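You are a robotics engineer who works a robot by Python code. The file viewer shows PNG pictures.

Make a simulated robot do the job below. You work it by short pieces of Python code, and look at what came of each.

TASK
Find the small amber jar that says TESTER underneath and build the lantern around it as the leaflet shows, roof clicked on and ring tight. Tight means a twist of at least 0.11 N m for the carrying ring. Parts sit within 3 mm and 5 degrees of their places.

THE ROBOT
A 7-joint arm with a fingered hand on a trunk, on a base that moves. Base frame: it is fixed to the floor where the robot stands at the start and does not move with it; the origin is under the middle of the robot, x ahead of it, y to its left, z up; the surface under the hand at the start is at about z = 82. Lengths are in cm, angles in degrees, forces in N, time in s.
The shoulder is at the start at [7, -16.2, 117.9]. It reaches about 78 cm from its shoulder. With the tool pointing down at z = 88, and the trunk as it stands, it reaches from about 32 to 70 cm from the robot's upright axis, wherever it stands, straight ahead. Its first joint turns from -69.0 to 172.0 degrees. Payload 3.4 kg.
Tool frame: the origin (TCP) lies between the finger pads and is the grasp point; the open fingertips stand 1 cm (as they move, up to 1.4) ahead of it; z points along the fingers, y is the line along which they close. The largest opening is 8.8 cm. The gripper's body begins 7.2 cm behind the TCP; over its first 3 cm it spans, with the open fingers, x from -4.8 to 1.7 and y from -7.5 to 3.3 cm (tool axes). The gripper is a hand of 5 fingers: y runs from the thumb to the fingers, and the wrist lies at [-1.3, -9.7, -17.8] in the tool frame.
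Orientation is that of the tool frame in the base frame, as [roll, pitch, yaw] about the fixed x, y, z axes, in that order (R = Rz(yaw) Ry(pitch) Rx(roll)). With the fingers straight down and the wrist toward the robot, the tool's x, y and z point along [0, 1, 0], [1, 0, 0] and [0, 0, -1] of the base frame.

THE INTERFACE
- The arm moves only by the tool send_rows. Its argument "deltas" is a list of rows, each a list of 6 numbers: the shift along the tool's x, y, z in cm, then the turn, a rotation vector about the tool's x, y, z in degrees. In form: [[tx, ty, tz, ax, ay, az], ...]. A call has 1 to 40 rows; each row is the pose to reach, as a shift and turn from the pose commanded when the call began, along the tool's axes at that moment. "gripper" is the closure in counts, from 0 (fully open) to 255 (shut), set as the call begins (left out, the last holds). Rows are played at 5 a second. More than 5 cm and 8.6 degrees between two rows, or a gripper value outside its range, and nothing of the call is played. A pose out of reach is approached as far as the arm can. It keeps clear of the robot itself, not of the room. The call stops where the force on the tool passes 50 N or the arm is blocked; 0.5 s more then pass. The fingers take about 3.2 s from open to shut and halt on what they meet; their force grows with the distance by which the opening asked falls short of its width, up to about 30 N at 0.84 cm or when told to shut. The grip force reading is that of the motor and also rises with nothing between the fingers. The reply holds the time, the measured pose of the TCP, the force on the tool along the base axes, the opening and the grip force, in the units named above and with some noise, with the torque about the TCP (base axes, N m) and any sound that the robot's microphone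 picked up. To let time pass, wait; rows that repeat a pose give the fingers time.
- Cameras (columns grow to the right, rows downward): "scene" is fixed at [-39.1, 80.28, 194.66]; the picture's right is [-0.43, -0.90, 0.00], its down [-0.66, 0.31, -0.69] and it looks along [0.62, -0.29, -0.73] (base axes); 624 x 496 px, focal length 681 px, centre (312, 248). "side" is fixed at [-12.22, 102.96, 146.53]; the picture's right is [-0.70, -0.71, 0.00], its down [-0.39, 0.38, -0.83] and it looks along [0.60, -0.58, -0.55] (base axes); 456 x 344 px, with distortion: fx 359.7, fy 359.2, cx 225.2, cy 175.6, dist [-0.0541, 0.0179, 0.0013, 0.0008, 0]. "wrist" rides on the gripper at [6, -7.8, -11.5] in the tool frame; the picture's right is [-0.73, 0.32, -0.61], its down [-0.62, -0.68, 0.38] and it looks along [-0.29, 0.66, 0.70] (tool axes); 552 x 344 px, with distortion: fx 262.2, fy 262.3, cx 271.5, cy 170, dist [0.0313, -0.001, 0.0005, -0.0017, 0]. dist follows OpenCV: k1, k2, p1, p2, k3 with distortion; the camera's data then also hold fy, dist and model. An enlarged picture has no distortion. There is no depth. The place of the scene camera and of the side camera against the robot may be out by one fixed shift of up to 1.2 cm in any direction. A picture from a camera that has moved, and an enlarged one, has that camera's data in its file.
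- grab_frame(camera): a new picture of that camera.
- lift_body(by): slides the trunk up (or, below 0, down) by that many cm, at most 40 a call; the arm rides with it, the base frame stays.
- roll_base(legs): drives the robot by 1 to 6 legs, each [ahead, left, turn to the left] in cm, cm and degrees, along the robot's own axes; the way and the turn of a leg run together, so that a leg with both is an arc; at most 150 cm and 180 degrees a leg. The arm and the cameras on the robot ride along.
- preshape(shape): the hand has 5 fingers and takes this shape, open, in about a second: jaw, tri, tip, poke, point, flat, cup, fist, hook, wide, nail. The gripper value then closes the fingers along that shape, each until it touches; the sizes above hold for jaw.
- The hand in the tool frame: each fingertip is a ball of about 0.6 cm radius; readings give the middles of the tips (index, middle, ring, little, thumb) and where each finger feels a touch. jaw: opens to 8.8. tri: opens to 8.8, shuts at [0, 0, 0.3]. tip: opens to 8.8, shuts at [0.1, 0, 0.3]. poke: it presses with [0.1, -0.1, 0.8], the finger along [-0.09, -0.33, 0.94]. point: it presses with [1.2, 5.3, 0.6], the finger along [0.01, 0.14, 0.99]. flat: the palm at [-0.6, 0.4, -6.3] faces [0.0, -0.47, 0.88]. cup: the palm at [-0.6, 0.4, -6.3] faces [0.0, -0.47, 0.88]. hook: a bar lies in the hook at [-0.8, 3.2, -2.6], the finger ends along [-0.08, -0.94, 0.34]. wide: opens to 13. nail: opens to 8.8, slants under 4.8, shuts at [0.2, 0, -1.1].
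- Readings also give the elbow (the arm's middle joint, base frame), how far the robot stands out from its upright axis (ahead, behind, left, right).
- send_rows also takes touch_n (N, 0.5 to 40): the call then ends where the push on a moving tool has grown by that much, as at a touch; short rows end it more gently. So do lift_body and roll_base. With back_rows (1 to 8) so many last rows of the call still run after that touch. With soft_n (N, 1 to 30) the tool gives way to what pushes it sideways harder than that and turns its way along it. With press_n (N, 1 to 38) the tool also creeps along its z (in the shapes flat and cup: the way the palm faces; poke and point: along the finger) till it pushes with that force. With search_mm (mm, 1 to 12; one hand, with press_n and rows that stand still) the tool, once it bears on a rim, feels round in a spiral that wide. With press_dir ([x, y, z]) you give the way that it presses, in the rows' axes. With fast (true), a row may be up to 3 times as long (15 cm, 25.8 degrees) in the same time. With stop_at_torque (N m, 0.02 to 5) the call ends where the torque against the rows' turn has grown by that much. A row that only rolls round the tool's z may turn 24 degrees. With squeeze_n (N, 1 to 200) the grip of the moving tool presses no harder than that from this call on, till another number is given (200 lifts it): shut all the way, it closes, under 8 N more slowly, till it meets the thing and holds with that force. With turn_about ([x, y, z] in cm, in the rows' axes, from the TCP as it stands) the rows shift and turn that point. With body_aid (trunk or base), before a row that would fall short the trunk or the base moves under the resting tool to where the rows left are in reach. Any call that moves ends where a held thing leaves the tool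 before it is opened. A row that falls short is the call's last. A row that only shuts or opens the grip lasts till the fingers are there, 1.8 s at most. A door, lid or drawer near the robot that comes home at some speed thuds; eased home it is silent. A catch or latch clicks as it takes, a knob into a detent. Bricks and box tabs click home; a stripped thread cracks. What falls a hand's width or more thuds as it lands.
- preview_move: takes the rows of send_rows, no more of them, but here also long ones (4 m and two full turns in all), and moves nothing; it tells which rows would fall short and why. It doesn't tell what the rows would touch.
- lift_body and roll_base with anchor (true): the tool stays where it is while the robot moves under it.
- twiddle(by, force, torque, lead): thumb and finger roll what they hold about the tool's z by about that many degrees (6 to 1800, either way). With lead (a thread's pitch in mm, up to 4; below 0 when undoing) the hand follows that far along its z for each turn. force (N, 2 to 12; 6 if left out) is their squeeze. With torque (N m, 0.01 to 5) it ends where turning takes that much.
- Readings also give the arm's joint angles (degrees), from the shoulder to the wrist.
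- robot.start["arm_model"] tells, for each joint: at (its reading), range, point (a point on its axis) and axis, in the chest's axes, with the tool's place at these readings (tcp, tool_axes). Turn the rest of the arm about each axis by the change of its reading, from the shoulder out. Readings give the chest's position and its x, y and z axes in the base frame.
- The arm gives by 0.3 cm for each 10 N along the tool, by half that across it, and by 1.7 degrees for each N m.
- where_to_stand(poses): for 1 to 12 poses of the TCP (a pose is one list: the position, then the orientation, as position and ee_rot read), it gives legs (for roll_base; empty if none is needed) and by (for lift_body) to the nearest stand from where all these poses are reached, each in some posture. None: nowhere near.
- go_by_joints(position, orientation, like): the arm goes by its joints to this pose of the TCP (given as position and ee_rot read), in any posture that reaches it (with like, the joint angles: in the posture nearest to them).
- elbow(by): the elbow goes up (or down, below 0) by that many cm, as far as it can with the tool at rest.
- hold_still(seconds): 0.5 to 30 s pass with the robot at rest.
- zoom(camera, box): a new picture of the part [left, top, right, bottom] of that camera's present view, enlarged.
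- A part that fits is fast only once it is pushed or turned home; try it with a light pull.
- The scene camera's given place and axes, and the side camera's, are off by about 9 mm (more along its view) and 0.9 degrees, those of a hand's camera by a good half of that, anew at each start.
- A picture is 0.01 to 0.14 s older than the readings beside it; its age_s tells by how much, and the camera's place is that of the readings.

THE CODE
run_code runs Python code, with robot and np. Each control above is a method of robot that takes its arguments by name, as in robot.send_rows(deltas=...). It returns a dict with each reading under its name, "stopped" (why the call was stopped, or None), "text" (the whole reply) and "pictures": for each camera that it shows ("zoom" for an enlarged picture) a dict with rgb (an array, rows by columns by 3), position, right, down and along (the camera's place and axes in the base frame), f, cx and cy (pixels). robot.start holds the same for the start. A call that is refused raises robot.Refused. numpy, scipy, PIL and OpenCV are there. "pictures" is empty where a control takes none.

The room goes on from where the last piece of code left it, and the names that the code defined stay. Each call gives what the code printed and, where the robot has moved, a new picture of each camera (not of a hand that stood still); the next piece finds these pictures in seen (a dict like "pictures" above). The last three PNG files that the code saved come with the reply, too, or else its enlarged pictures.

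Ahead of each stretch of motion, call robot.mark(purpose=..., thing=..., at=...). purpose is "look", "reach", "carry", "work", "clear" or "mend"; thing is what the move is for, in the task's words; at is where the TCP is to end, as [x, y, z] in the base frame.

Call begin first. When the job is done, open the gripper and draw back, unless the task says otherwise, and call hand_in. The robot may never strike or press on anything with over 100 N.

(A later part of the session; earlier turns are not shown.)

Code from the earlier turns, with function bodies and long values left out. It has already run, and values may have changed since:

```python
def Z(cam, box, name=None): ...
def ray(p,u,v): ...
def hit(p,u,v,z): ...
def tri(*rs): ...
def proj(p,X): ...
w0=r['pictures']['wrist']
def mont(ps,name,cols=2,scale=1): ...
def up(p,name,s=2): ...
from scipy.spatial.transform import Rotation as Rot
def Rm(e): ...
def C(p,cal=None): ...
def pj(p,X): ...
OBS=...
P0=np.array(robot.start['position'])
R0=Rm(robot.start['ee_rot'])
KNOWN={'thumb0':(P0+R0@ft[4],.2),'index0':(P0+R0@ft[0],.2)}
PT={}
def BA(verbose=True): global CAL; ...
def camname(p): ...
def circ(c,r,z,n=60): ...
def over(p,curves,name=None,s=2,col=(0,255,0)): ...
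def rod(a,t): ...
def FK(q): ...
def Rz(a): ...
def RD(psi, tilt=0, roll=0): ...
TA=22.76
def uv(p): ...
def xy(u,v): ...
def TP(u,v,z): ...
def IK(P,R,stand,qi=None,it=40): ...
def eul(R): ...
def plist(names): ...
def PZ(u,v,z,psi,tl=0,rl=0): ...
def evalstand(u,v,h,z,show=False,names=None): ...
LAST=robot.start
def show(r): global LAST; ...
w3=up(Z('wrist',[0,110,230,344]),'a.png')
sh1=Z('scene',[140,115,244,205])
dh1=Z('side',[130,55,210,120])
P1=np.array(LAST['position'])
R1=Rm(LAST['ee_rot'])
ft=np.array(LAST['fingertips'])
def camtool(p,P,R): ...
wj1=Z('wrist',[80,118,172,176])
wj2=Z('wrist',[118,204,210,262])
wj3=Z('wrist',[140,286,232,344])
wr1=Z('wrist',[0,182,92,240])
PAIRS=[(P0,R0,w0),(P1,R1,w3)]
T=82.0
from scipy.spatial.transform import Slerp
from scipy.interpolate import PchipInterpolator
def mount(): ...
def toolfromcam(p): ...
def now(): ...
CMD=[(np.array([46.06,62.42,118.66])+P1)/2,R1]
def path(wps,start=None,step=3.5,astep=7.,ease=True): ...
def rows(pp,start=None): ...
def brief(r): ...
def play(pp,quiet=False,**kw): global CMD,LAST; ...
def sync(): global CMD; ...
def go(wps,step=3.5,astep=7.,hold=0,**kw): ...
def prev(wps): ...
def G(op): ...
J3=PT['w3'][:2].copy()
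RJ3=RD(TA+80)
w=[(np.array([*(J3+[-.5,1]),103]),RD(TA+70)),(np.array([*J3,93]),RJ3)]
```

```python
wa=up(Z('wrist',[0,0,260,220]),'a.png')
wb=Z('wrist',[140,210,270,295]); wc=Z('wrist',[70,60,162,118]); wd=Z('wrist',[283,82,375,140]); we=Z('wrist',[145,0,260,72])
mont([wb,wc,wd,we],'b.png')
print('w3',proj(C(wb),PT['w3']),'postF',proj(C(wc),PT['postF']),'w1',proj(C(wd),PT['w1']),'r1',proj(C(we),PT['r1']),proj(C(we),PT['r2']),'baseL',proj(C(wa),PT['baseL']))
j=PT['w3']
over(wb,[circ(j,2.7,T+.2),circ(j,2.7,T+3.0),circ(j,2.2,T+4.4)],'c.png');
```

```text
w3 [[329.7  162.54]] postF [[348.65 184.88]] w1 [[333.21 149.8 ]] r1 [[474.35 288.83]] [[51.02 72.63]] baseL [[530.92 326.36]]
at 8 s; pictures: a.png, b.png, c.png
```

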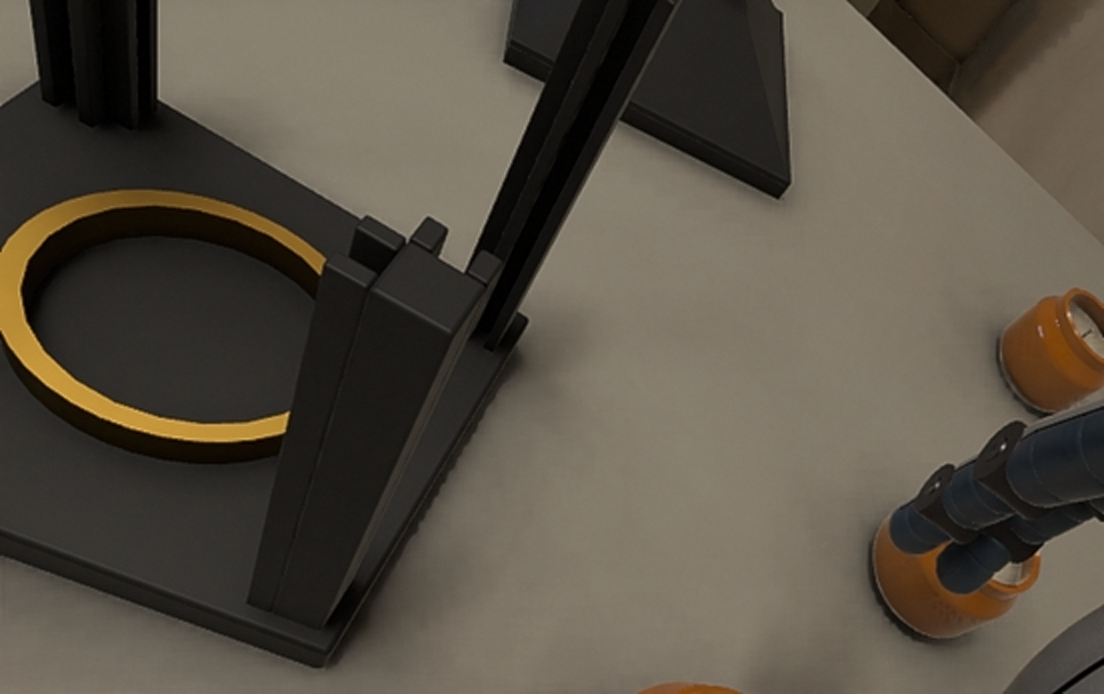

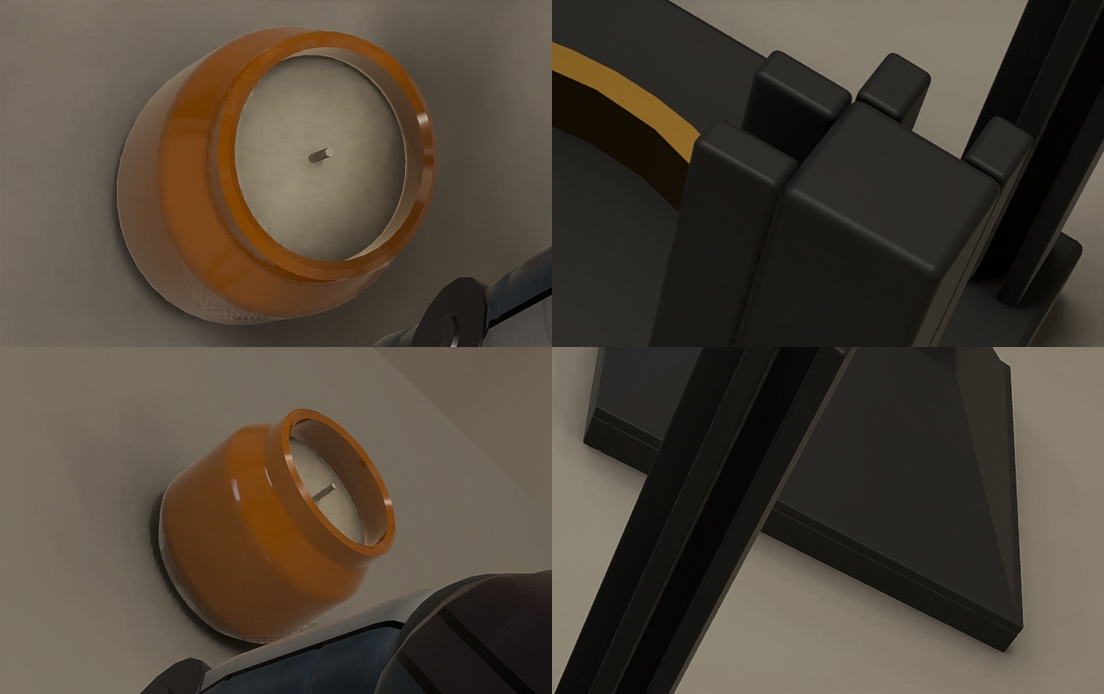

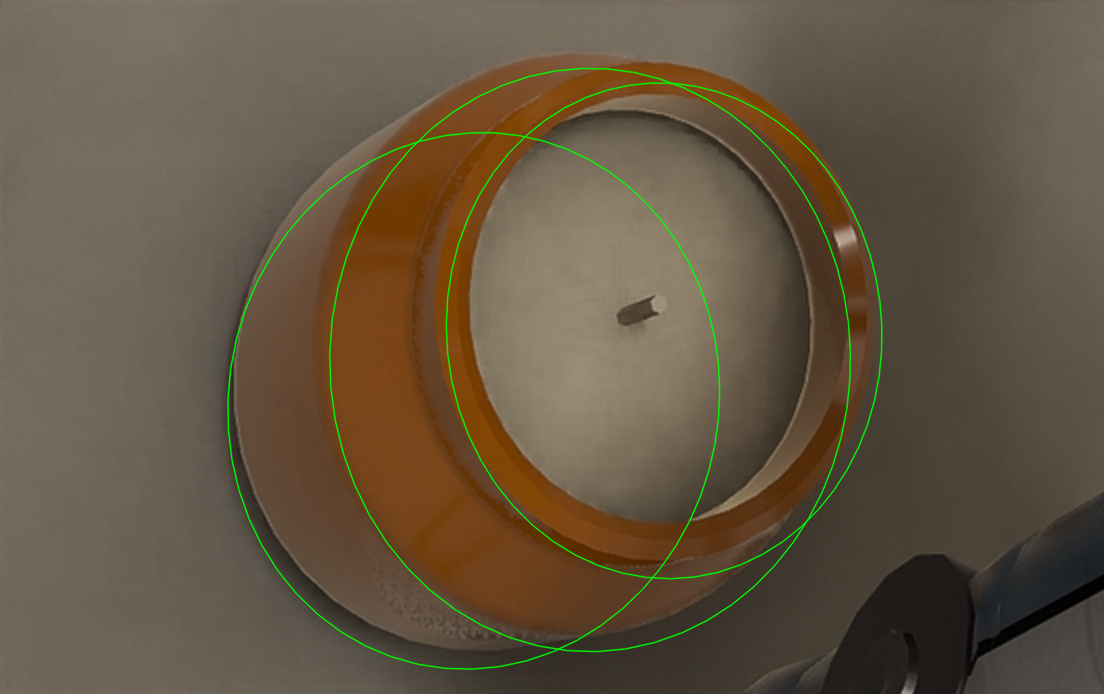

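```python
OBS['w3'].append((wb,329,152));OBS['postF'].append((wc,346,186));OBS['w1'].append((wd,334,486-347));OBS['r1'].append((we,1022-552,627-347));OBS['r2'].append((we,588-552,411-347));OBS['baseL'].append((wa,529,318))
BA()
for n in ['w1','w2','w3','w4','stud','postF','postR','postL','postN','tNR','pAL']: print(n,PT[n])
zt=PT['postF'][2]
for px in [(861,102),(1000,183),(936,272),(786,190),(721,117),(798,160),(775,189),(696,143),(775,49),(853,93),(833,120),(754,76),(892,52),(932,75),(900,116),(857,94),(995,114),(1034,138),(1005,177),(963,156)]:
    print((Rz(-26)@(hit(C(wc),px[0]-552,px[1],zt)-PT['postF']))[:2],end=' ')
J3=PT['w3'][:2].copy()
off=now()[0]-CMD[0]; print(off)
go([(np.array([*J3,T+2.75])-off*.7,RJ3)],step=2.5,touch_n=6,quiet=True)
r=play([tuple(CMD)]*2,gripper=255,squeeze_n=14)
```

```text
res postF side [-3.02  0.9 ]
  res postN side [ 2.49 -1.06]
  res r2 wrist [ 6.91 -0.56]
  known thumb0 [-0.13 -0.26 -0.1 ]
  known index0 [-0.07 -0.14  0.01]
  known thumb1 [-0.13 -0.12 -0.08]
  known index1 [-0.14  0.03  0.01]
{'scene': array([ 1.02, -0.51,  0.17, -0.68,  0.09,  0.09]), 'side': array([-0.09, -1.37,  1.26,  0.25, -0.17, -0.13]), 'wrist': array([-0.05, -0.52, -0.27, -0.33, -0.3 , -0.15])} 34.22969605395557
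w1 [50.04 83.55 86.21]
w2 [52.17 67.48 86.21]
w3 [50.02 53.52 86.21]
w4 [62.   23.6  86.21]
stud [28.36 76.22 89.25]
postF [41.07 50.73 95.42]
postR [32.53 46.49 95.42]
postL [36.87 59.43 95.42]
postN [28.2  55.28 95.42]
tNR [ 52.74 -26.36  82.02]
pAL [62.64 17.09 94.35]
[-0.43  0.46] [0.49 0.47] [ 0.47 -0.45] [-0.46 -0.46] [-0.96 -0.21] [-0.5  -0.21] [-0.51 -0.5 ] [-0.97 -0.48] [-0.97  0.48] [-0.49  0.49] [-0.49  0.21] [-0.97  0.2 ] [-0.46  0.98] [-0.2   0.99] [-0.21  0.53] [-0.47  0.5 ] [0.23 0.98] [0.51 0.98] [0.5  0.54] [0.22 0.51] [-0.21 -0.03 -0.  ]
cam-pose [50.1  53.39 84.82] err [-0.07 -0.15  0.07] [0.14 0.11 0.09] stopped: None
t: 14.4
position: [50.03, 53.37, 84.73]
ee_rot: [179.9, -0.1, -167.2]
ft_force: [0.6, -0.5, 0.0]
mean force: [0.08, -0.13, -0.08]
ft_torque: [-0.03, 0.02, 0.04]
opening: 4.54
finger_force: 14.4
fingertips: [[0.73, 3.1, 0.36], [-0.75, 3.01, 0.25], [-2.07, -0.58, -5.15], [-3.02, -0.54, -5.54], [-0.03, -2.99, 0.24]]
touch: [[0.65, 2.75, 0.24], [-0.69, 2.67, 0.32], -, -, [0.01, -2.62, 0.18]]
joint angles: [66.7, 41.0, -92.4, 72.4, 105.9, -37.9, -46.5]
elbow: [44.03, 22.02, 112.93]
joints allow a turn about the tool's z of: [10.0, -50.0]
chest position: [-0.72, 29.06, 123.02]
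cam-pose [50.06 53.4  84.78] err [-0.11 -0.14  0.02] [0.1  0.11 0.07] stopped: None
at 14 s; pictures: scene, wrist, side
```

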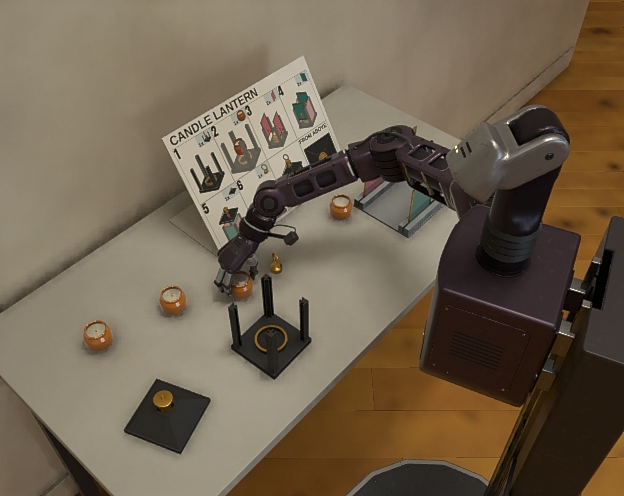

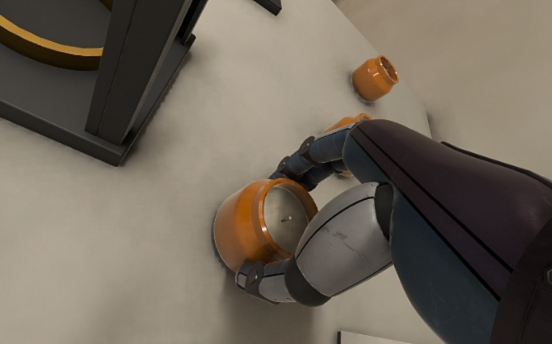

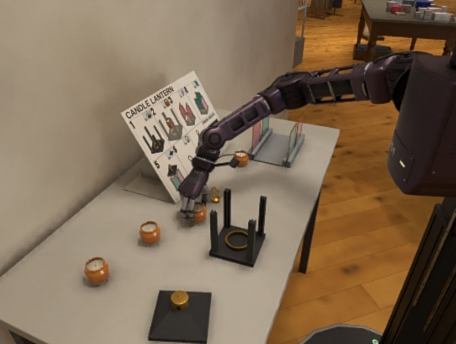

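```python
GR3=[CMD[0].copy(),CMD[1].copy()]
wg3=Z('wrist',[200,165,360,290])
w=[(GR3[0]+[0,0,9],GR3[1]),PZ(66.5,30.5,100,68,0,25),PZ(65,31,105,45,0,82)]
prev(w)
robot.mark(purpose='look',thing='underside of the small amber jar',at=[*map(float,w[-1][0])])
go(w);
def label():
    P,R=now(); c=P+R@[0,0,2.8]; out=[]
    for cam,(a,b) in (('side',(38,29)),('scene',(52,41))):
        u,v=proj(C(robot.start['pictures'][cam]),c)[0]; out.append(Z(cam,[u-a,v-b,u+a,v+b]))
    up(out[0],'a.png'); return out
lab=label()
```

```text
every row is in reach
fingertips at the last pose, as now bent (base frame): [[48.6, 56.6, 105.8], [48.8, 56.5, 104.4], [52.7, 51.1, 103.8], [53.2, 50.9, 102.9], [46.5, 51.0, 105.1]]
t: 18.1
position: [47.84, 53.65, 104.89]
ee_rot: [-177.9, -82.0, 155.9]
ft_force: [0.4, -0.7, -2.3]
ft_torque: [-0.01, -0.02, 0.03]
opening: 4.54
finger_force: 13.7
fingertips: [[0.73, 3.1, 0.36], [-0.75, 3.01, 0.25], [-2.04, -0.47, -5.52], [-3.1, -0.49, -6.01], [0.1, -3.04, 0.29]]
touch: [[0.62, 2.72, 0.33], [-0.69, 2.69, 0.31], -, -, [0.07, -2.6, 0.32]]
joint angles: [53.3, 43.8, -55.5, 63.7, 148.9, -67.3, -7.5]
elbow: [43.0, 18.98, 110.14]
joints allow a turn about the tool's z of: [70.0, -20.0]
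chest position: [-0.71, 29.04, 122.98]
cam-pose [ 47.87  53.55 105.05] err [-0.08 -0.18  0.05] [-0.26  0.11  0.19] stopped: None
at 18 s; pictures: scene, wrist, side, a.png
```

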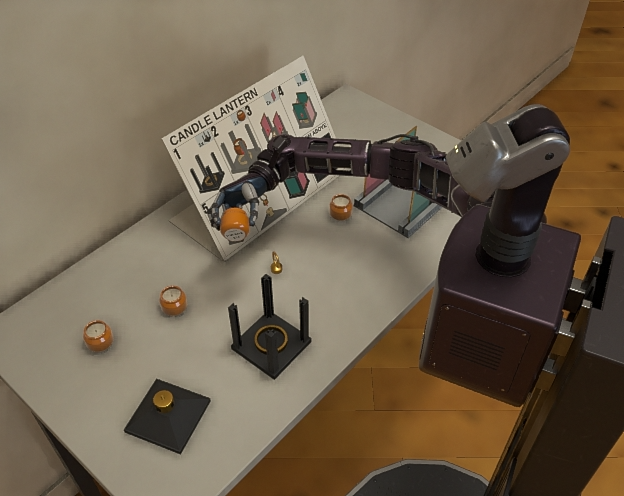

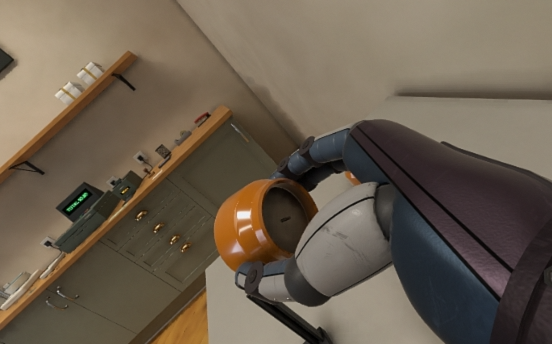

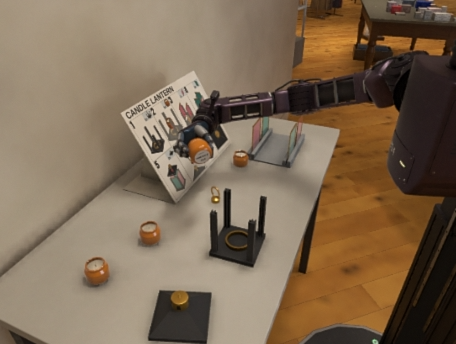

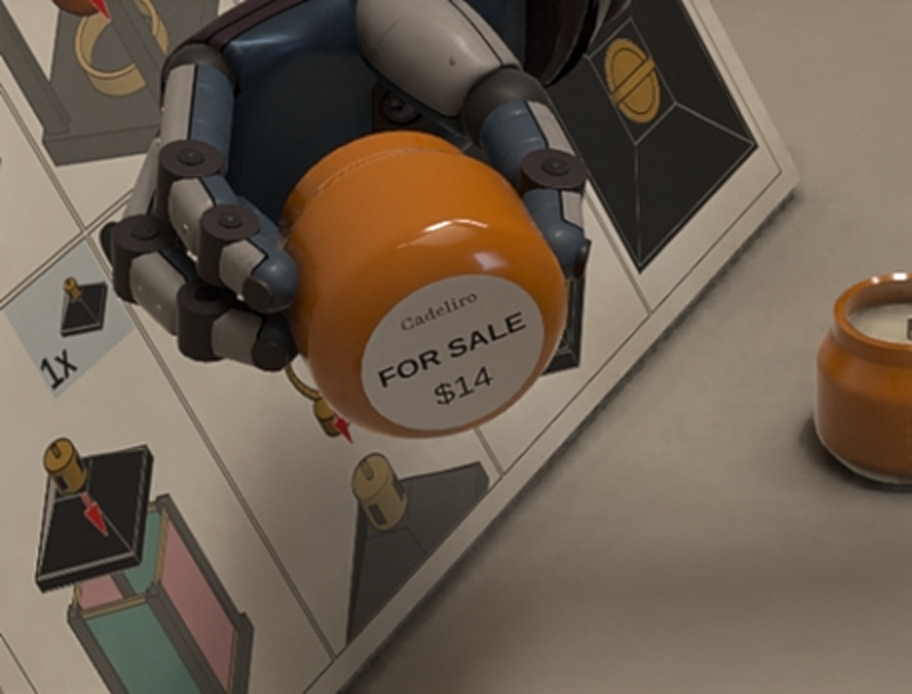

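```python
robot.mark(purpose='carry',thing='FOR SALE jar back to its place',at=[*map(float,GR3[0])])
go([PZ(66.5,30.5,100,68,0,25),(GR3[0]+[0,0,9],GR3[1]),(GR3[0]+[0,0,1.0],GR3[1])],quiet=True)
go([(GR3[0]+[0,0,-.05],GR3[1])],step=.5,touch_n=5,quiet=True)
J2=PT['w2'][:2].copy(); RJ2=RD(TA+58)
robot.mark(purpose='clear',thing='FOR SALE jar',at=[*map(float,GR3[0]+[0,0,7])])
play([tuple(CMD)],gripper=G(7.6))
w=[(GR3[0]+[0,0,5],GR3[1]),(np.array([*(J2+J3)/2,93]),RD(TA+69)),(np.array([*J2,90]),RJ2)]
prev(w+[(np.array([*J2,T+2.65]),RJ2)])
```

```text
cam-pose [50.02 53.73 85.85] err [-0.15  0.19  0.1 ] [ 0.08 -0.09  0.03] stopped: None
cam-pose [50.11 53.55 84.83] err [-0.06  0.01  0.12] [ 0.04 -0.19  0.05] stopped: None
t: 24.4
position: [50.02, 53.54, 84.82]
ee_rot: [180.0, 0.1, -167.3]
ft_force: [-0.5, 0.7, -0.1]
mean force: [0.08, 0.08, -0.39]
ft_torque: [-0.02, 0.0, 0.01]
opening: 7.78
finger_force: 0.1
fingertips: [[0.74, 4.46, 0.34], [-0.68, 4.52, 0.39], [-2.15, -0.57, -4.8], [-3.05, -0.62, -5.24], [0.09, -4.65, 0.2]]
joint angles: [57.7, 40.2, -75.7, 72.5, 94.1, -45.9, -43.9]
elbow: [42.98, 21.51, 109.79]
joints allow a turn about the tool's z of: [90.0, -50.0]
chest position: [-0.73, 29.06, 122.97]
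cam-pose [50.   53.54 84.82] err [-0.17 -0.    0.11] [ 0.09 -0.06  0.02] stopped: None
every row is in reach
fingertips at the last pose, as now bent (base frame): [[52.1, 71.8, 84.3], [53.5, 71.7, 84.3], [54.1, 66.5, 89.5], [55.1, 66.3, 90.0], [51.3, 62.9, 84.5]]
at 24 s; pictures: scene, wrist, side
```

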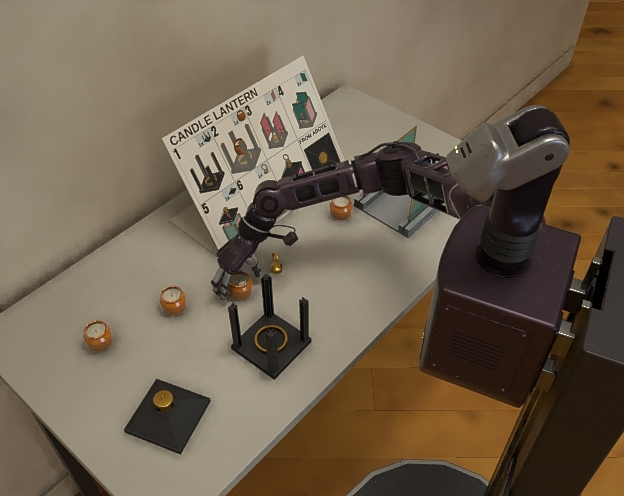

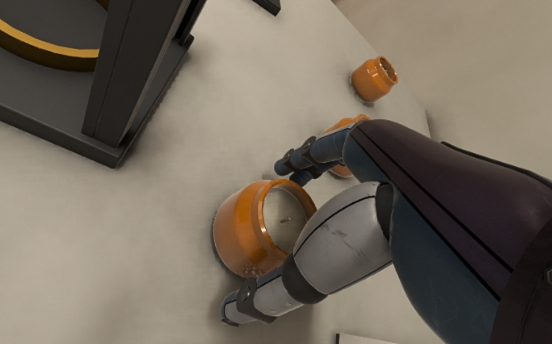

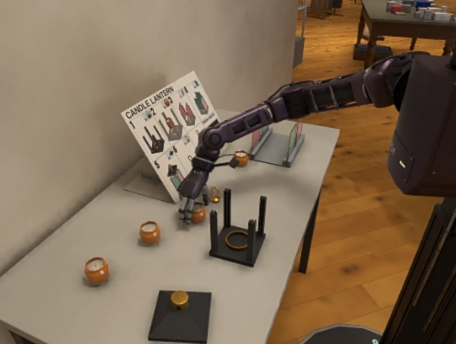

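```python
OFF=np.array([-.13,0,.06])
GR2=[np.array([*J2,T+2.7])-OFF,RJ2]
robot.mark(purpose='reach',thing='second small amber jar',at=[*map(float,GR2[0])])
go([(GR3[0]+[0,0,4.5],GR3[1]),(np.array([*(J2+J3)/2,92]),RD(TA+69)),(GR2[0]+[0,0,4.5],RJ2)],step=3,quiet=True)
p=robot.grab_frame(camera='wrist')['pictures']['wrist']
u,v=proj(C(p),PT['w2'])[0]; wb2=Z('wrist',[u-75,v-47,u+75,v+47])
j=PT['w2'];over(wb2,[circ(j,2.7,T+.2),circ(j,2.7,T+3.0),circ(j,2.2,T+4.4),[j]],'a.png');
```

```text
cam-pose [52.09 67.47 89.14] err [-0.21 -0.01  0.  ] [-0.29 -0.07  0.12] stopped: None
at 27 s; pictures: scene, wrist, side, a.png
```

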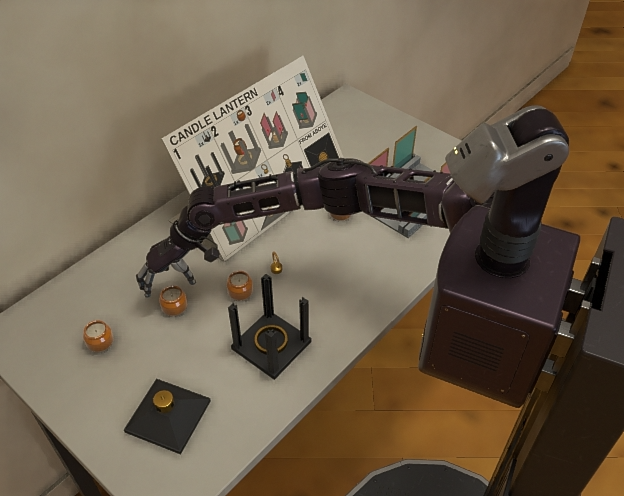

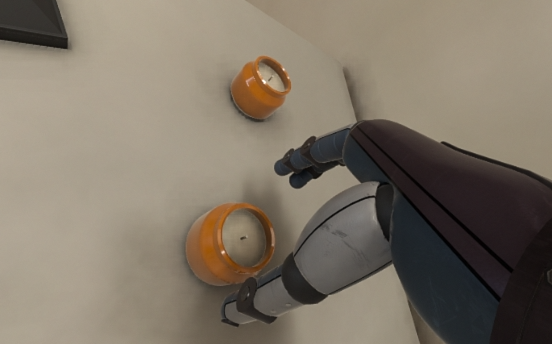

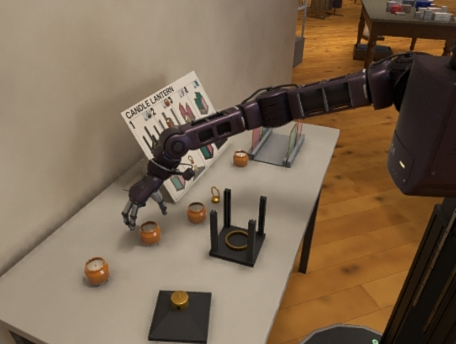

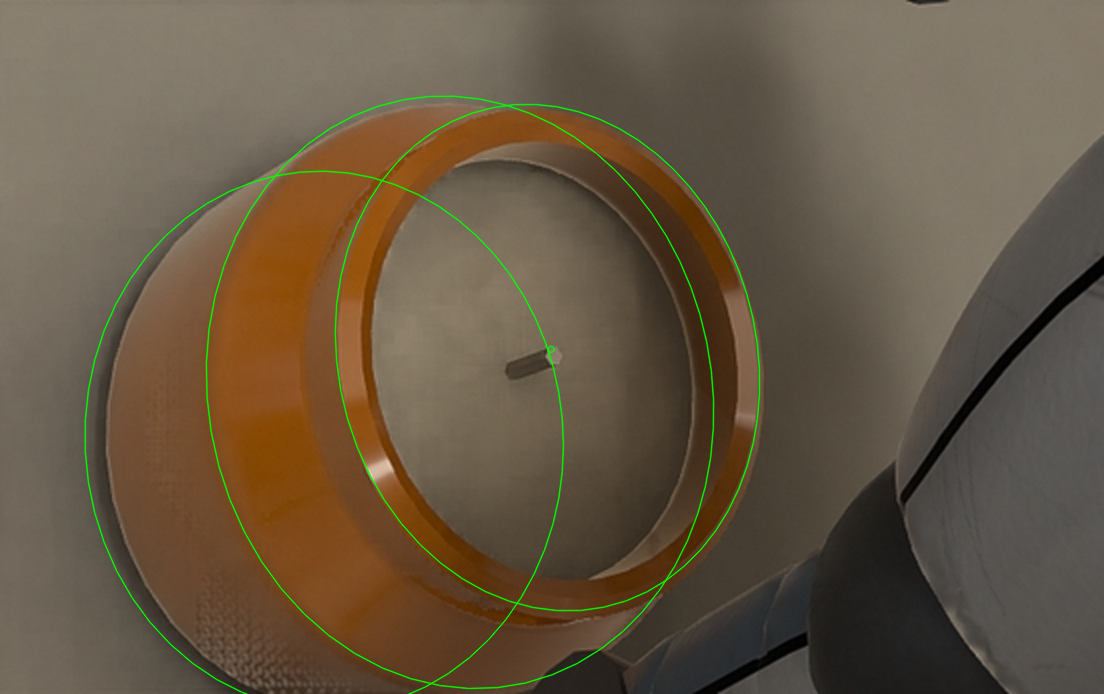

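```python
OBS['w2'].append((wb2,276.5,178))
go([tuple(GR2)],step=2,quiet=True)
r=play([tuple(CMD)],gripper=255,squeeze_n=14)
if r['finger_force']>10 and 4.2<r['opening']<5:
    w=[(GR2[0]+[0,0,6],GR2[1]),PZ(72.5,42,96,54,0,22),PZ(70,42,101,45,0,70)]
    robot.mark(purpose='look',thing='underside of the second jar',at=[*map(float,w[-1][0])])
    go(w); lab=label()
```

```text
cam-pose [52.13 67.37 84.55] err [-0.17 -0.11 -0.09] [-0.2  -0.01  0.14] stopped: None
t: 31.2
position: [52.15, 67.44, 84.7]
ee_rot: [-179.7, 0.0, 170.7]
ft_force: [0.2, 0.9, -1.3]
mean force: [0.05, 0.1, 0.04]
ft_torque: [0.0, 0.0, 0.01]
opening: 4.58
finger_force: 14.4
fingertips: [[0.79, 3.1, 0.34], [-0.83, 3.08, 0.38], [-2.09, -0.55, -5.43], [-3.09, -0.62, -5.76], [0.05, -2.9, 0.26]]
touch: [[0.59, 2.7, 0.44], [-0.6, 2.81, 0.3], -, -, [0.01, -2.41, 0.2]]
joint angles: [64.4, 12.0, -75.5, 37.2, 82.3, -40.6, -24.3]
elbow: [38.51, 36.28, 110.13]
joints allow a turn about the tool's z of: [0.0, 0.0]
chest position: [-0.76, 29.11, 122.92]
cam-pose [52.13 67.38 84.74] err [-0.17 -0.1   0.1 ] [-0.33  0.15  0.04] stopped: None
t: 34.0
position: [48.26, 65.71, 101.04]
ee_rot: [-179.7, -70.1, 157.5]
ft_force: [0.1, 0.6, -1.0]
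ft_torque: [-0.05, 0.0, -0.04]
opening: 4.52
finger_force: 14.2
fingertips: [[0.79, 3.1, 0.34], [-0.83, 3.08, 0.38], [-2.11, -0.33, -5.47], [-3.08, -0.41, -5.88], [0.05, -2.9, 0.26]]
touch: [[0.62, 2.64, 0.32], [-0.58, 2.87, 0.28], -, -, [0.02, -2.55, 0.2]]
joint angles: [63.6, 16.4, -46.5, 28.2, 123.5, -73.3, -15.3]
elbow: [40.64, 34.16, 111.29]
joints allow a turn about the tool's z of: [60.0, 0.0]
chest position: [-0.74, 29.08, 122.94]
cam-pose [ 48.4   65.68 100.93] err [ 0.1  -0.13 -0.07] [-0.13  0.17  0.08] stopped: None
at 34 s; pictures: scene, wrist, side, a.png
```

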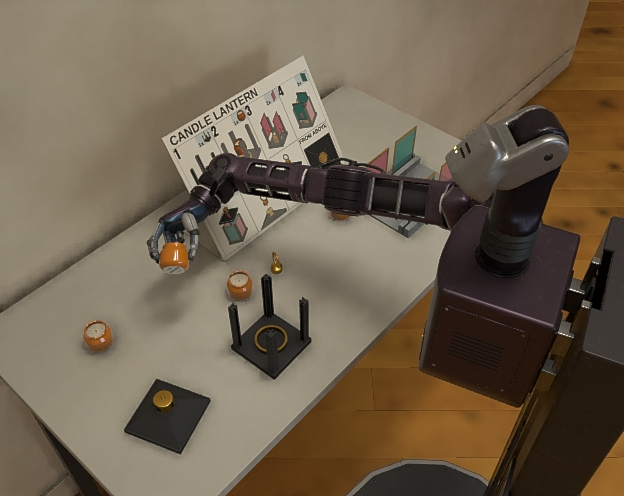

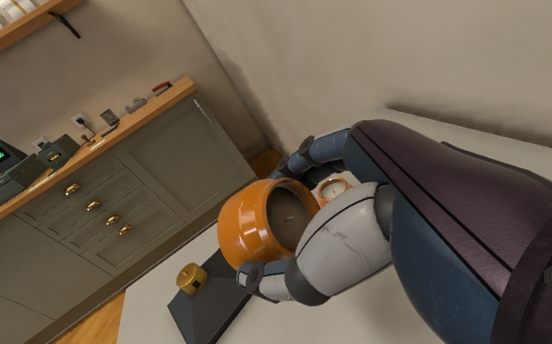

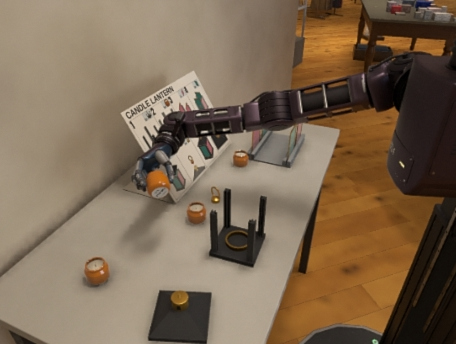

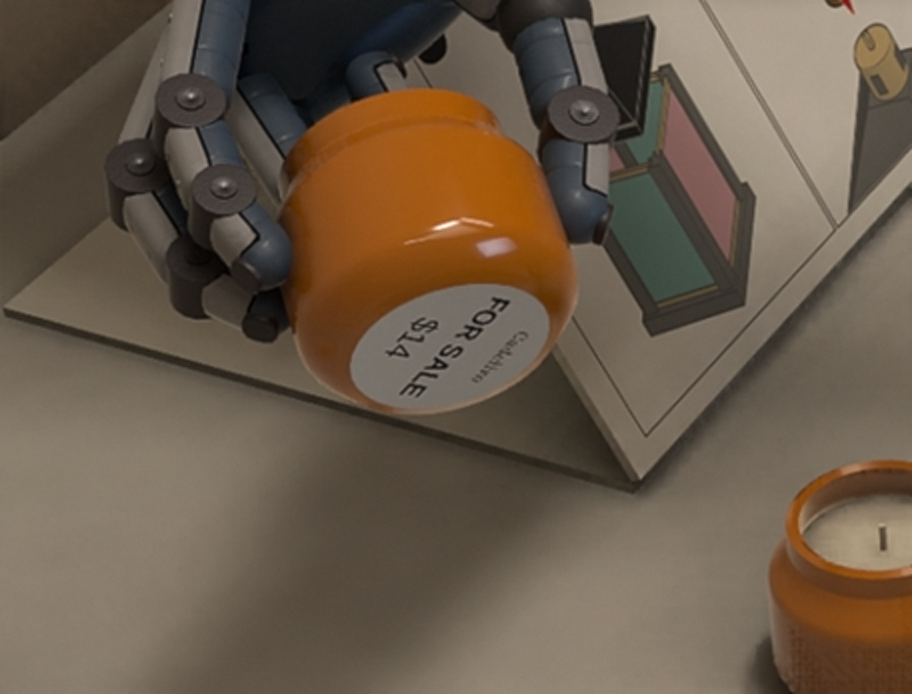

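```python
robot.mark(purpose='carry',thing='FOR SALE jar back to its place',at=[*map(float,GR2[0])])
go([PZ(72.5,42,96,54,0,22),(GR2[0]+[0,0,6],GR2[1]),(GR2[0]+[0,0,1.0],GR2[1])],quiet=True)
go([(GR2[0]+[0,0,-.05],GR2[1])],step=.5,touch_n=5,quiet=True)
robot.mark(purpose='clear',thing='FOR SALE jar',at=[*map(float,GR2[0]+[0,0,5])])
play([tuple(CMD)],gripper=G(7.5),quiet=True)
J4=PT['w4'][:2].copy(); GR4=[np.array([*J4,T+2.7])-OFF,RD(TA-3)]
w=[(GR2[0]+[0,0,5],GR2[1]),PZ(71,33,96,50),PZ(67,10,98,15),(np.array([*(J4+xy(0,1)),95]),GR4[1])]
prev(w+[tuple(GR4)])
robot.mark(purpose='reach',thing='third small amber jar',at=[*map(float,GR4[0])])
go(w)
p=robot.grab_frame(camera='wrist')['pictures']['wrist']
u,v=proj(C(p),PT['w4'])[0]; wb4=Z('wrist',[u-75,v-47,u+75,v+47])
j=PT['w4'];over(wb4,[circ(j,2.7,T+3.0),circ(j,2.2,T+4.4),[j]],'a.png');
```

```text
cam-pose [52.4  67.5  85.85] err [0.1  0.02 0.21] [ 0.07 -0.04  0.11] stopped: None
cam-pose [52.21 67.39 84.71] err [-0.09 -0.09  0.12] [ 0.08 -0.01  0.09] stopped: None
cam-pose [52.22 67.38 84.77] err [-0.08 -0.1   0.18] [ 0.06 -0.05  0.09] stopped: None
every row is in reach
fingertips at the last pose, as now bent (base frame): [[66.0, 25.8, 84.4], [66.5, 24.4, 84.5], [62.3, 21.4, 89.6], [62.6, 20.4, 90.1], [58.0, 22.0, 84.6]]
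t: 43.4
position: [61.5, 24.5, 95.14]
ee_rot: [179.9, 0.0, 109.8]
ft_force: [-0.4, -0.4, -0.2]
ft_torque: [0.02, 0.0, 0.05]
opening: 7.58
finger_force: 0.0
fingertips: [[0.86, 4.44, 0.41], [-0.7, 4.39, 0.29], [-2.09, -0.59, -4.58], [-3.0, -0.75, -5.24], [-0.06, -4.63, 0.2]]
joint angles: [58.2, 86.8, -77.1, 105.6, 51.0, -46.8, 56.5]
elbow: [37.85, 0.07, 121.28]
joints allow a turn about the tool's z of: [40.0, -20.0]
chest position: [-0.82, 28.78, 123.03]
cam-pose [61.6  24.39 95.14] err [-0.01 -0.13  0.14] [-0.09 -0.1   0.23] stopped: None
at 43 s; pictures: scene, wrist, side, a.png
```

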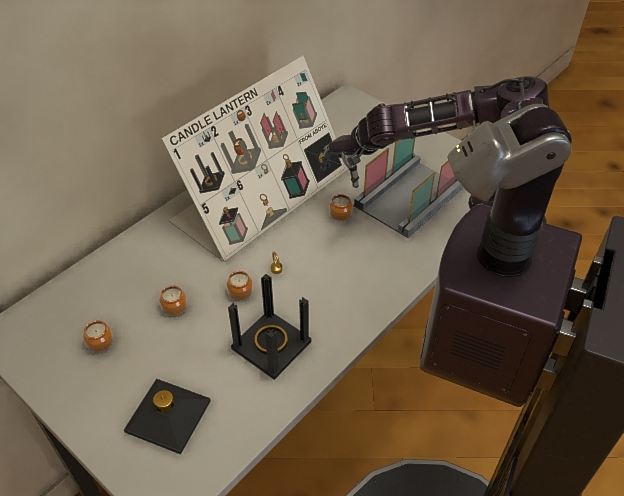

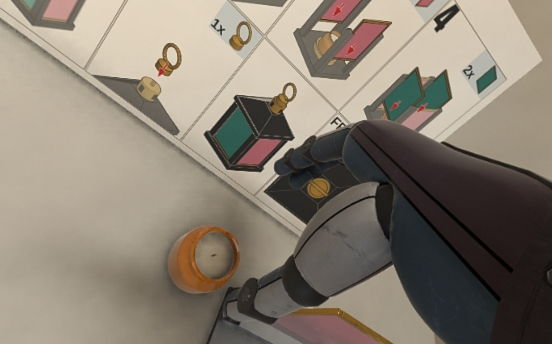

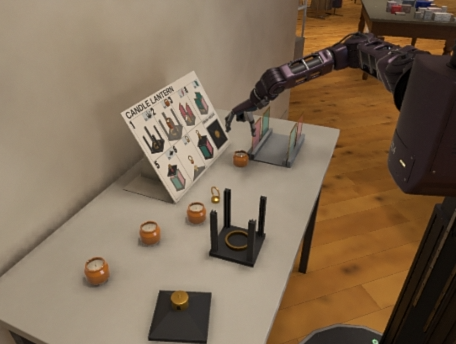

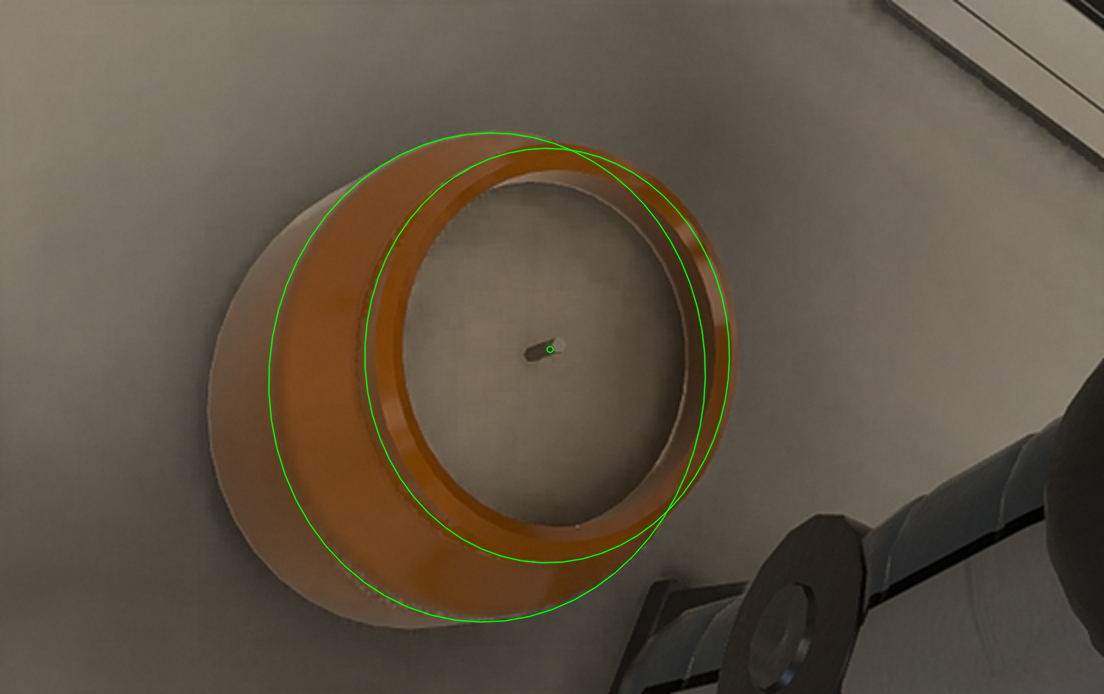

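```python
OBS['w4'].append((wb4,279,172))
up(Z('wrist',[80,20,330,180]),'b.png')
r=go([(GR4[0]+[0,0,4]+[*xy(0,.3),0],GR4[1]),tuple(GR4)],step=2.5,touch_n=4,quiet=True)
if not r['stopped']:
    r=play([tuple(CMD)],gripper=255,squeeze_n=14)
w=[(GR4[0]+[0,0,7]+[*xy(-.3,1.5),0],GR4[1]),PZ(64,7,98,12,0,20),PZ(63,17,103,30,0,72)]
prev(w)
STAND=[-.75,29.0,40.0,123.]
q=np.array(LAST['joint angles'])
for P,R in path(w):
    q,e,el=IK(P,R,STAND,q); 
print(q,e,uv(el),el[2])
```

```text
cam-pose [62.08 23.45 84.7 ] err [-0.05 -0.15  0.06] [ 0.01 -0.08  0.27] stopped: None
t: 50.2
position: [62.09, 23.57, 84.76]
ee_rot: [179.9, -0.1, 109.9]
ft_force: [0.7, -0.1, 0.1]
mean force: [-0.12, -0.04, -0.15]
ft_torque: [0.01, -0.01, -0.01]
opening: 4.61
finger_force: 14.0
fingertips: [[0.64, 3.08, 0.28], [-0.8, 3.01, 0.25], [-2.02, -0.6, -5.01], [-2.97, -0.74, -5.51], [-0.01, -2.91, 0.3]]
touch: [[0.63, 2.7, 0.35], [-0.68, 2.62, 0.33], -, -, [0.0, -2.5, 0.34]]
joint angles: [52.6, 78.8, -88.2, 93.1, 36.3, -32.4, 69.8]
elbow: [39.15, 2.58, 117.85]
joints allow a turn about the tool's z of: [130.0, -10.0]
chest position: [-0.61, 28.83, 122.98]
cam-pose [62.08 23.44 84.7 ] err [-0.05 -0.15  0.06] [ 0.02 -0.07  0.22] stopped: None
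every row is in reach
fingertips at the last pose, as now bent (base frame): [[52.9, 42.8, 103.7], [53.2, 42.4, 102.3], [55.3, 36.3, 102.8], [55.9, 35.7, 102.0], [49.4, 37.9, 103.1]]
[ 20.5   58.41 -16.99  80.42 133.66 -65.02  -2.95] 0.005684283922087145 [37.63 -8.46] 108.20873208786075
at 50 s; pictures: scene, wrist, side, b.png
```

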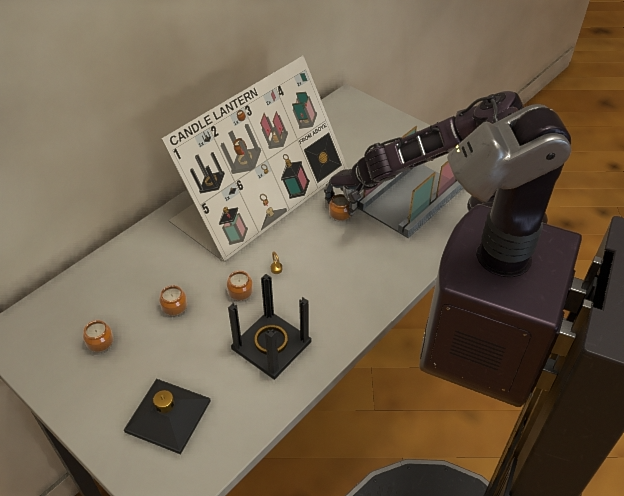

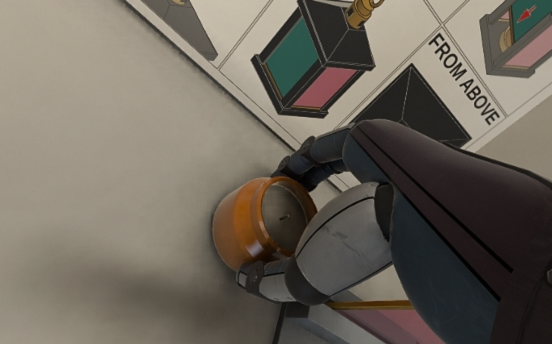

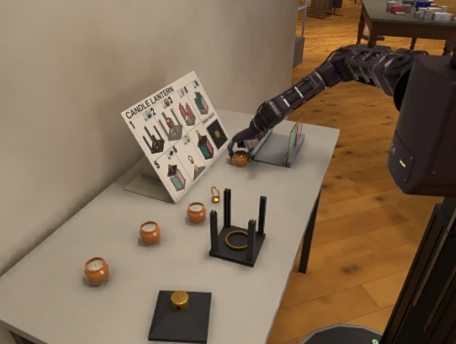

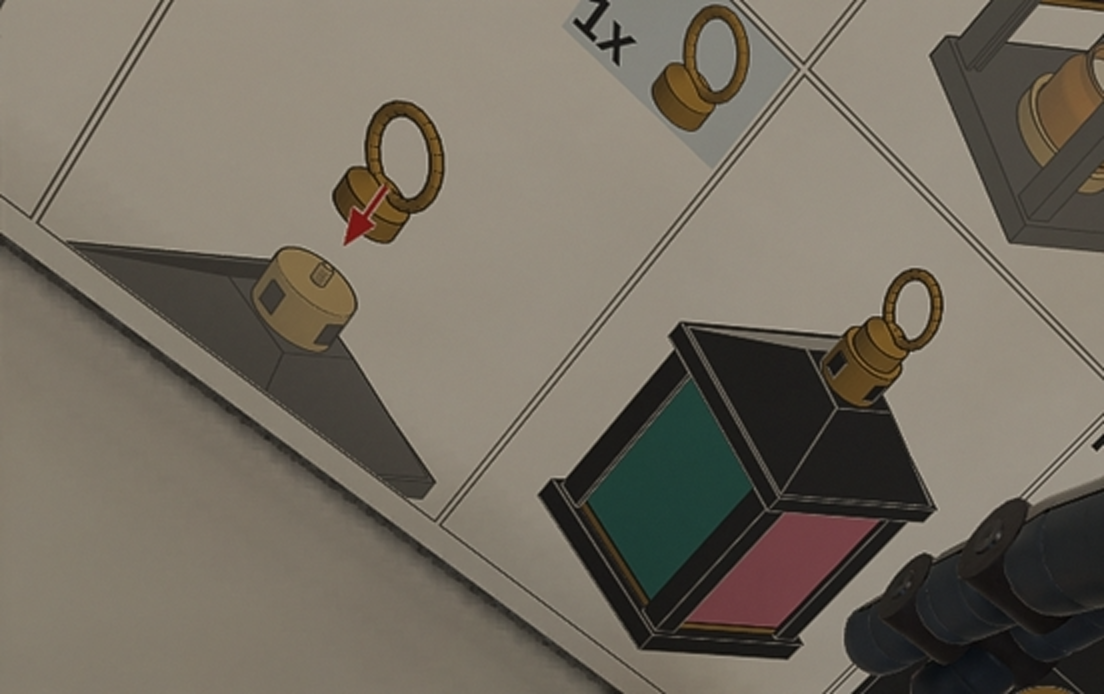

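```python
W4=[(GR4[0]+[0,0,7]+[*xy(-.3,1.5),0],GR4[1]),PZ(64,7,99,12,0,20),PZ(63,17,104,30,0,76)]
robot.mark(purpose='look',thing='underside of the third jar',at=[*map(float,W4[-1][0])])
go(W4); lab=label()
```

```text
t: 53.8
position: [51.56, 40.05, 104.01]
ee_rot: [179.5, -75.8, 143.3]
ft_force: [0.3, 0.2, -2.3]
ft_torque: [0.0, 0.0, 0.01]
opening: 4.55
finger_force: 14.0
fingertips: [[0.64, 3.08, 0.28], [-0.8, 3.01, 0.25], [-2.12, -0.52, -5.45], [-3.07, -0.48, -5.88], [-0.01, -2.91, 0.3]]
touch: [[0.7, 2.61, 0.33], [-0.66, 2.64, 0.3], -, -, [0.02, -2.46, 0.35]]
joint angles: [43.6, 70.8, -59.2, 80.1, 164.9, -56.5, -20.3]
elbow: [40.6, 5.44, 114.87]
joints allow a turn about the tool's z of: [80.0, -30.0]
chest position: [-0.6, 28.86, 122.98]
cam-pose [ 51.62  39.89 104.07] err [ 0.11 -0.16  0.07] [-0.03 -0.2   0.1 ] stopped: None
at 54 s; pictures: scene, wrist, side, a.png
```

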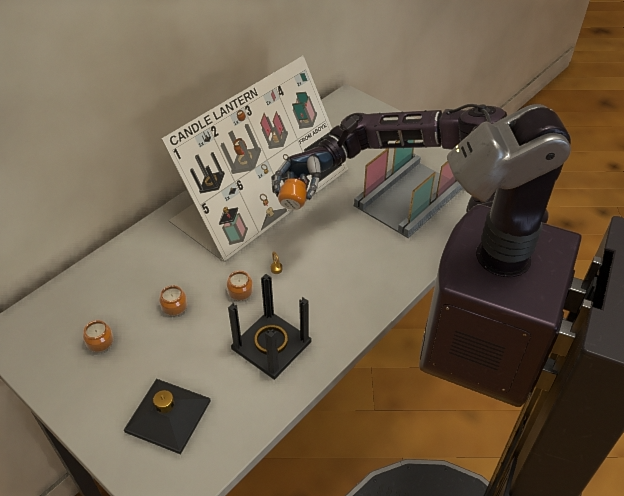

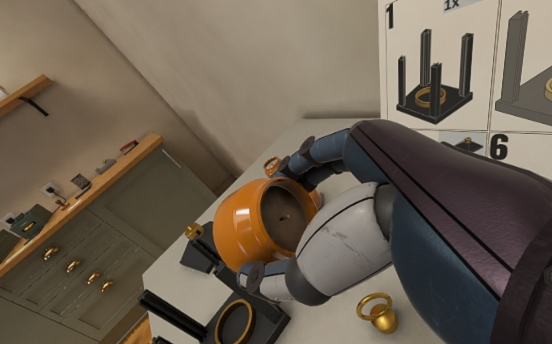

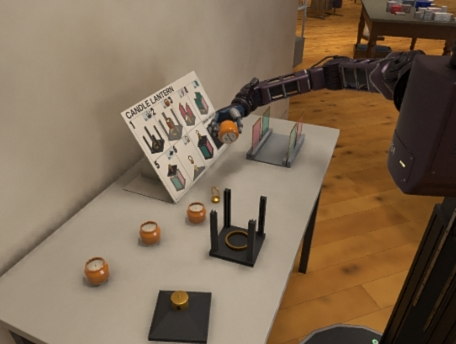

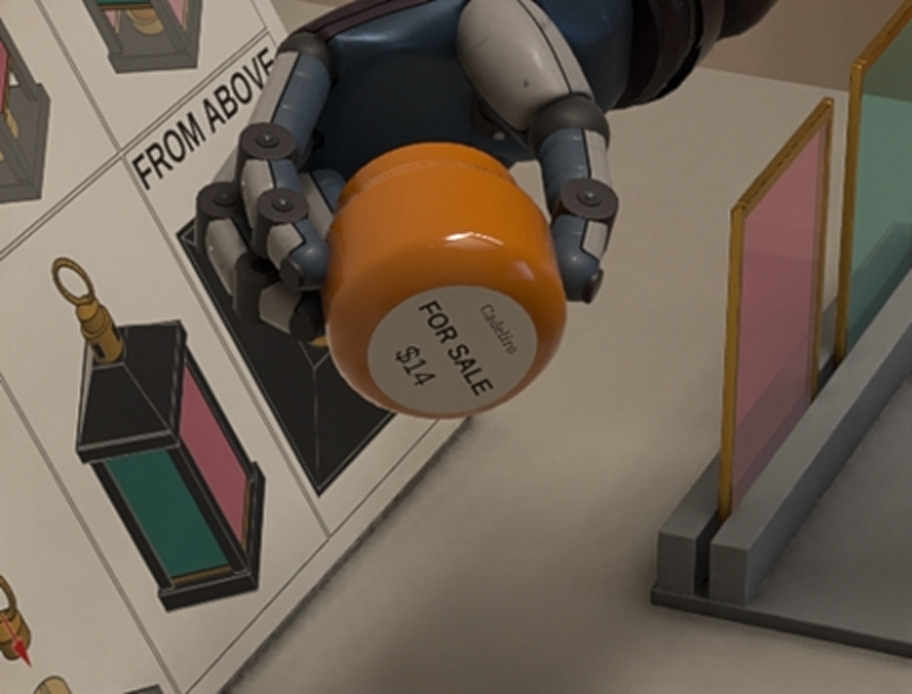

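```python
wring=Z('wrist',[332,284,424,342],'a.png')
robot.mark(purpose='carry',thing='FOR SALE jar back to its place',at=[*map(float,GR4[0])])
go([W4[1],W4[0],(GR4[0]+[0,0,1.0]+[*xy(0,.2),0],GR4[1])],quiet=True)
go([(GR4[0]+[0,0,-.08]+[*xy(0,.2),0],GR4[1])],step=.5,touch_n=5,quiet=True)
w=[(CMD[0]+[0,0,4.5]+[*xy(0,.3),0],GR4[1]),PZ(65,2,100,5)]
robot.mark(purpose='clear',thing='FOR SALE jar',at=[*map(float,w[-1][0])])
play([tuple(CMD)],gripper=G(7.5),quiet=True)
go(w)
BA()
J1=PT['w1'][:2].copy()
for dh_ in (35,40,45):
    S=[*STAND[:2],STAND[2]+dh_,123]
    for psi in (35,50):
        q,e,el=IK([*J1,84.7],RD(TA+psi),S); print(dh_,psi,q,round(e,2),uv(el),el[2])
for dh_ in (0,15,25,42):
    S=[*STAND[:2],STAND[2]+dh_,123]
    for z in (86,100):
        q,e,el=IK(*PZ(52.5,35.6,z,93),S); print('put',dh_,z,q,round(e,2),uv(el),el[2])
```

```text
cam-pose [61.93 23.69 85.9 ] err [-0.12 -0.09  0.26] [-0.07  0.16  0.25] stopped: None
cam-pose [61.98 23.78 84.8 ] err [-0.07 -0.    0.24] [-0.01  0.04  0.24] stopped: None
cam-pose [61.98 23.78 84.86] err [-0.07  0.    0.3 ] [0.   0.02 0.21] stopped: None
t: 61.1
position: [58.92, 26.84, 100.29]
ee_rot: [179.9, 0.3, 117.9]
ft_force: [-0.3, 0.3, 0.5]
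ft_torque: [-0.03, -0.02, -0.01]
opening: 7.73
finger_force: 0.0
fingertips: [[0.76, 4.44, 0.37], [-0.7, 4.43, 0.38], [-2.11, -0.5, -4.72], [-3.11, -0.7, -5.25], [-0.03, -4.52, 0.22]]
joint angles: [43.1, 88.8, -52.6, 113.3, 58.5, -53.7, 47.2]
elbow: [36.96, -0.15, 122.17]
joints allow a turn about the tool's z of: [30.0, -80.0]
chest position: [-0.76, 28.87, 123.04]
cam-pose [ 58.95  26.86 100.23] err [-0.22 -0.13  0.23] [-0.26 -0.18  0.01] stopped: None
  res postF side [-2.9   0.91]
  res postN side [ 2.52 -1.04]
  res r2 wrist [ 6.47 -0.69]
  known thumb0 [-0.13 -0.26 -0.1 ]
  known index0 [-0.08 -0.15  0.02]
  known thumb1 [-0.13 -0.12 -0.08]
  known index1 [-0.14  0.02  0.02]
{'scene': array([ 0.92, -0.42,  0.25, -0.63,  0.13,  0.12]), 'side': array([-0.13, -1.35,  1.34,  0.27, -0.15, -0.09]), 'wrist': array([-0.07, -0.52, -0.27, -0.36, -0.22, -0.12])} 35.44319382867908
35 35 [ 62.21  33.06 -71.97  34.52  58.01 -37.88  27.57] 0.0 [54.04 33.2 ] 111.09382486281595
35 50 [ 60.35  30.12 -55.8   25.19  69.54 -37.97 -10.52] 0.01 [53.41 34.21] 110.6626685899243
40 35 [ 57.4   41.9  -66.18  42.95  53.59 -39.92  31.94] 0.01 [55.08 32.08] 110.7200032672597
40 50 [ 56.39  40.79 -59.3   36.38  70.46 -37.45  -1.78] 0.0 [54.86 32.41] 110.45885046761816
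45 35 [ 55.5   50.62 -69.73  48.87  55.76 -38.37  37.44] 0.0 [56.14 31.62] 111.62121327403243
45 50 [ 50.07  48.51 -53.02  43.12  67.85 -38.17   1.86] 0.0 [55.51 31.61] 110.16238796899897
put 0 86 [ 54.99  43.38 -81.95 104.36  73.53 -45.06 -20.01] 0.0 [46.85  1.44] 109.41040696591885
put 0 100 [ 81.49  48.22 -90.21 116.58  87.69 -50.    -9.35] 0.0 [49.56  0.23] 119.71010073381593
put 15 86 [ 40.91  62.15 -69.68 113.57  69.56 -40.79 -14.99] 0.0 [48.76  1.36] 111.03423960862169
put 15 100 [ 72.57  70.32 -81.43 126.29  84.65 -50.26  -6.5 ] 0.0 [50.55  0.06] 119.57370533238503
put 25 86 [ 23.06  74.12 -55.93 118.12  68.06 -33.9  -11.73] 0.0 [50.15  2.08] 113.83482426200261
put 25 100 [ 48.91  85.56 -59.62 131.26  85.3  -47.18  -7.35] 0.0 [50.37  0.22] 120.98108199491435
put 42 86 [  8.4   97.   -63.97 122.34   9.67  -6.45  55.97] 0.0 [54.97  9.82] 124.46378486759747
put 42 100 [ 49.84 114.42 -76.51 135.99  95.75 -26.16 -17.74] 0.01 [49.17  3.41] 130.1796370402936
at 61 s; pictures: scene, wrist, side, a.png
```

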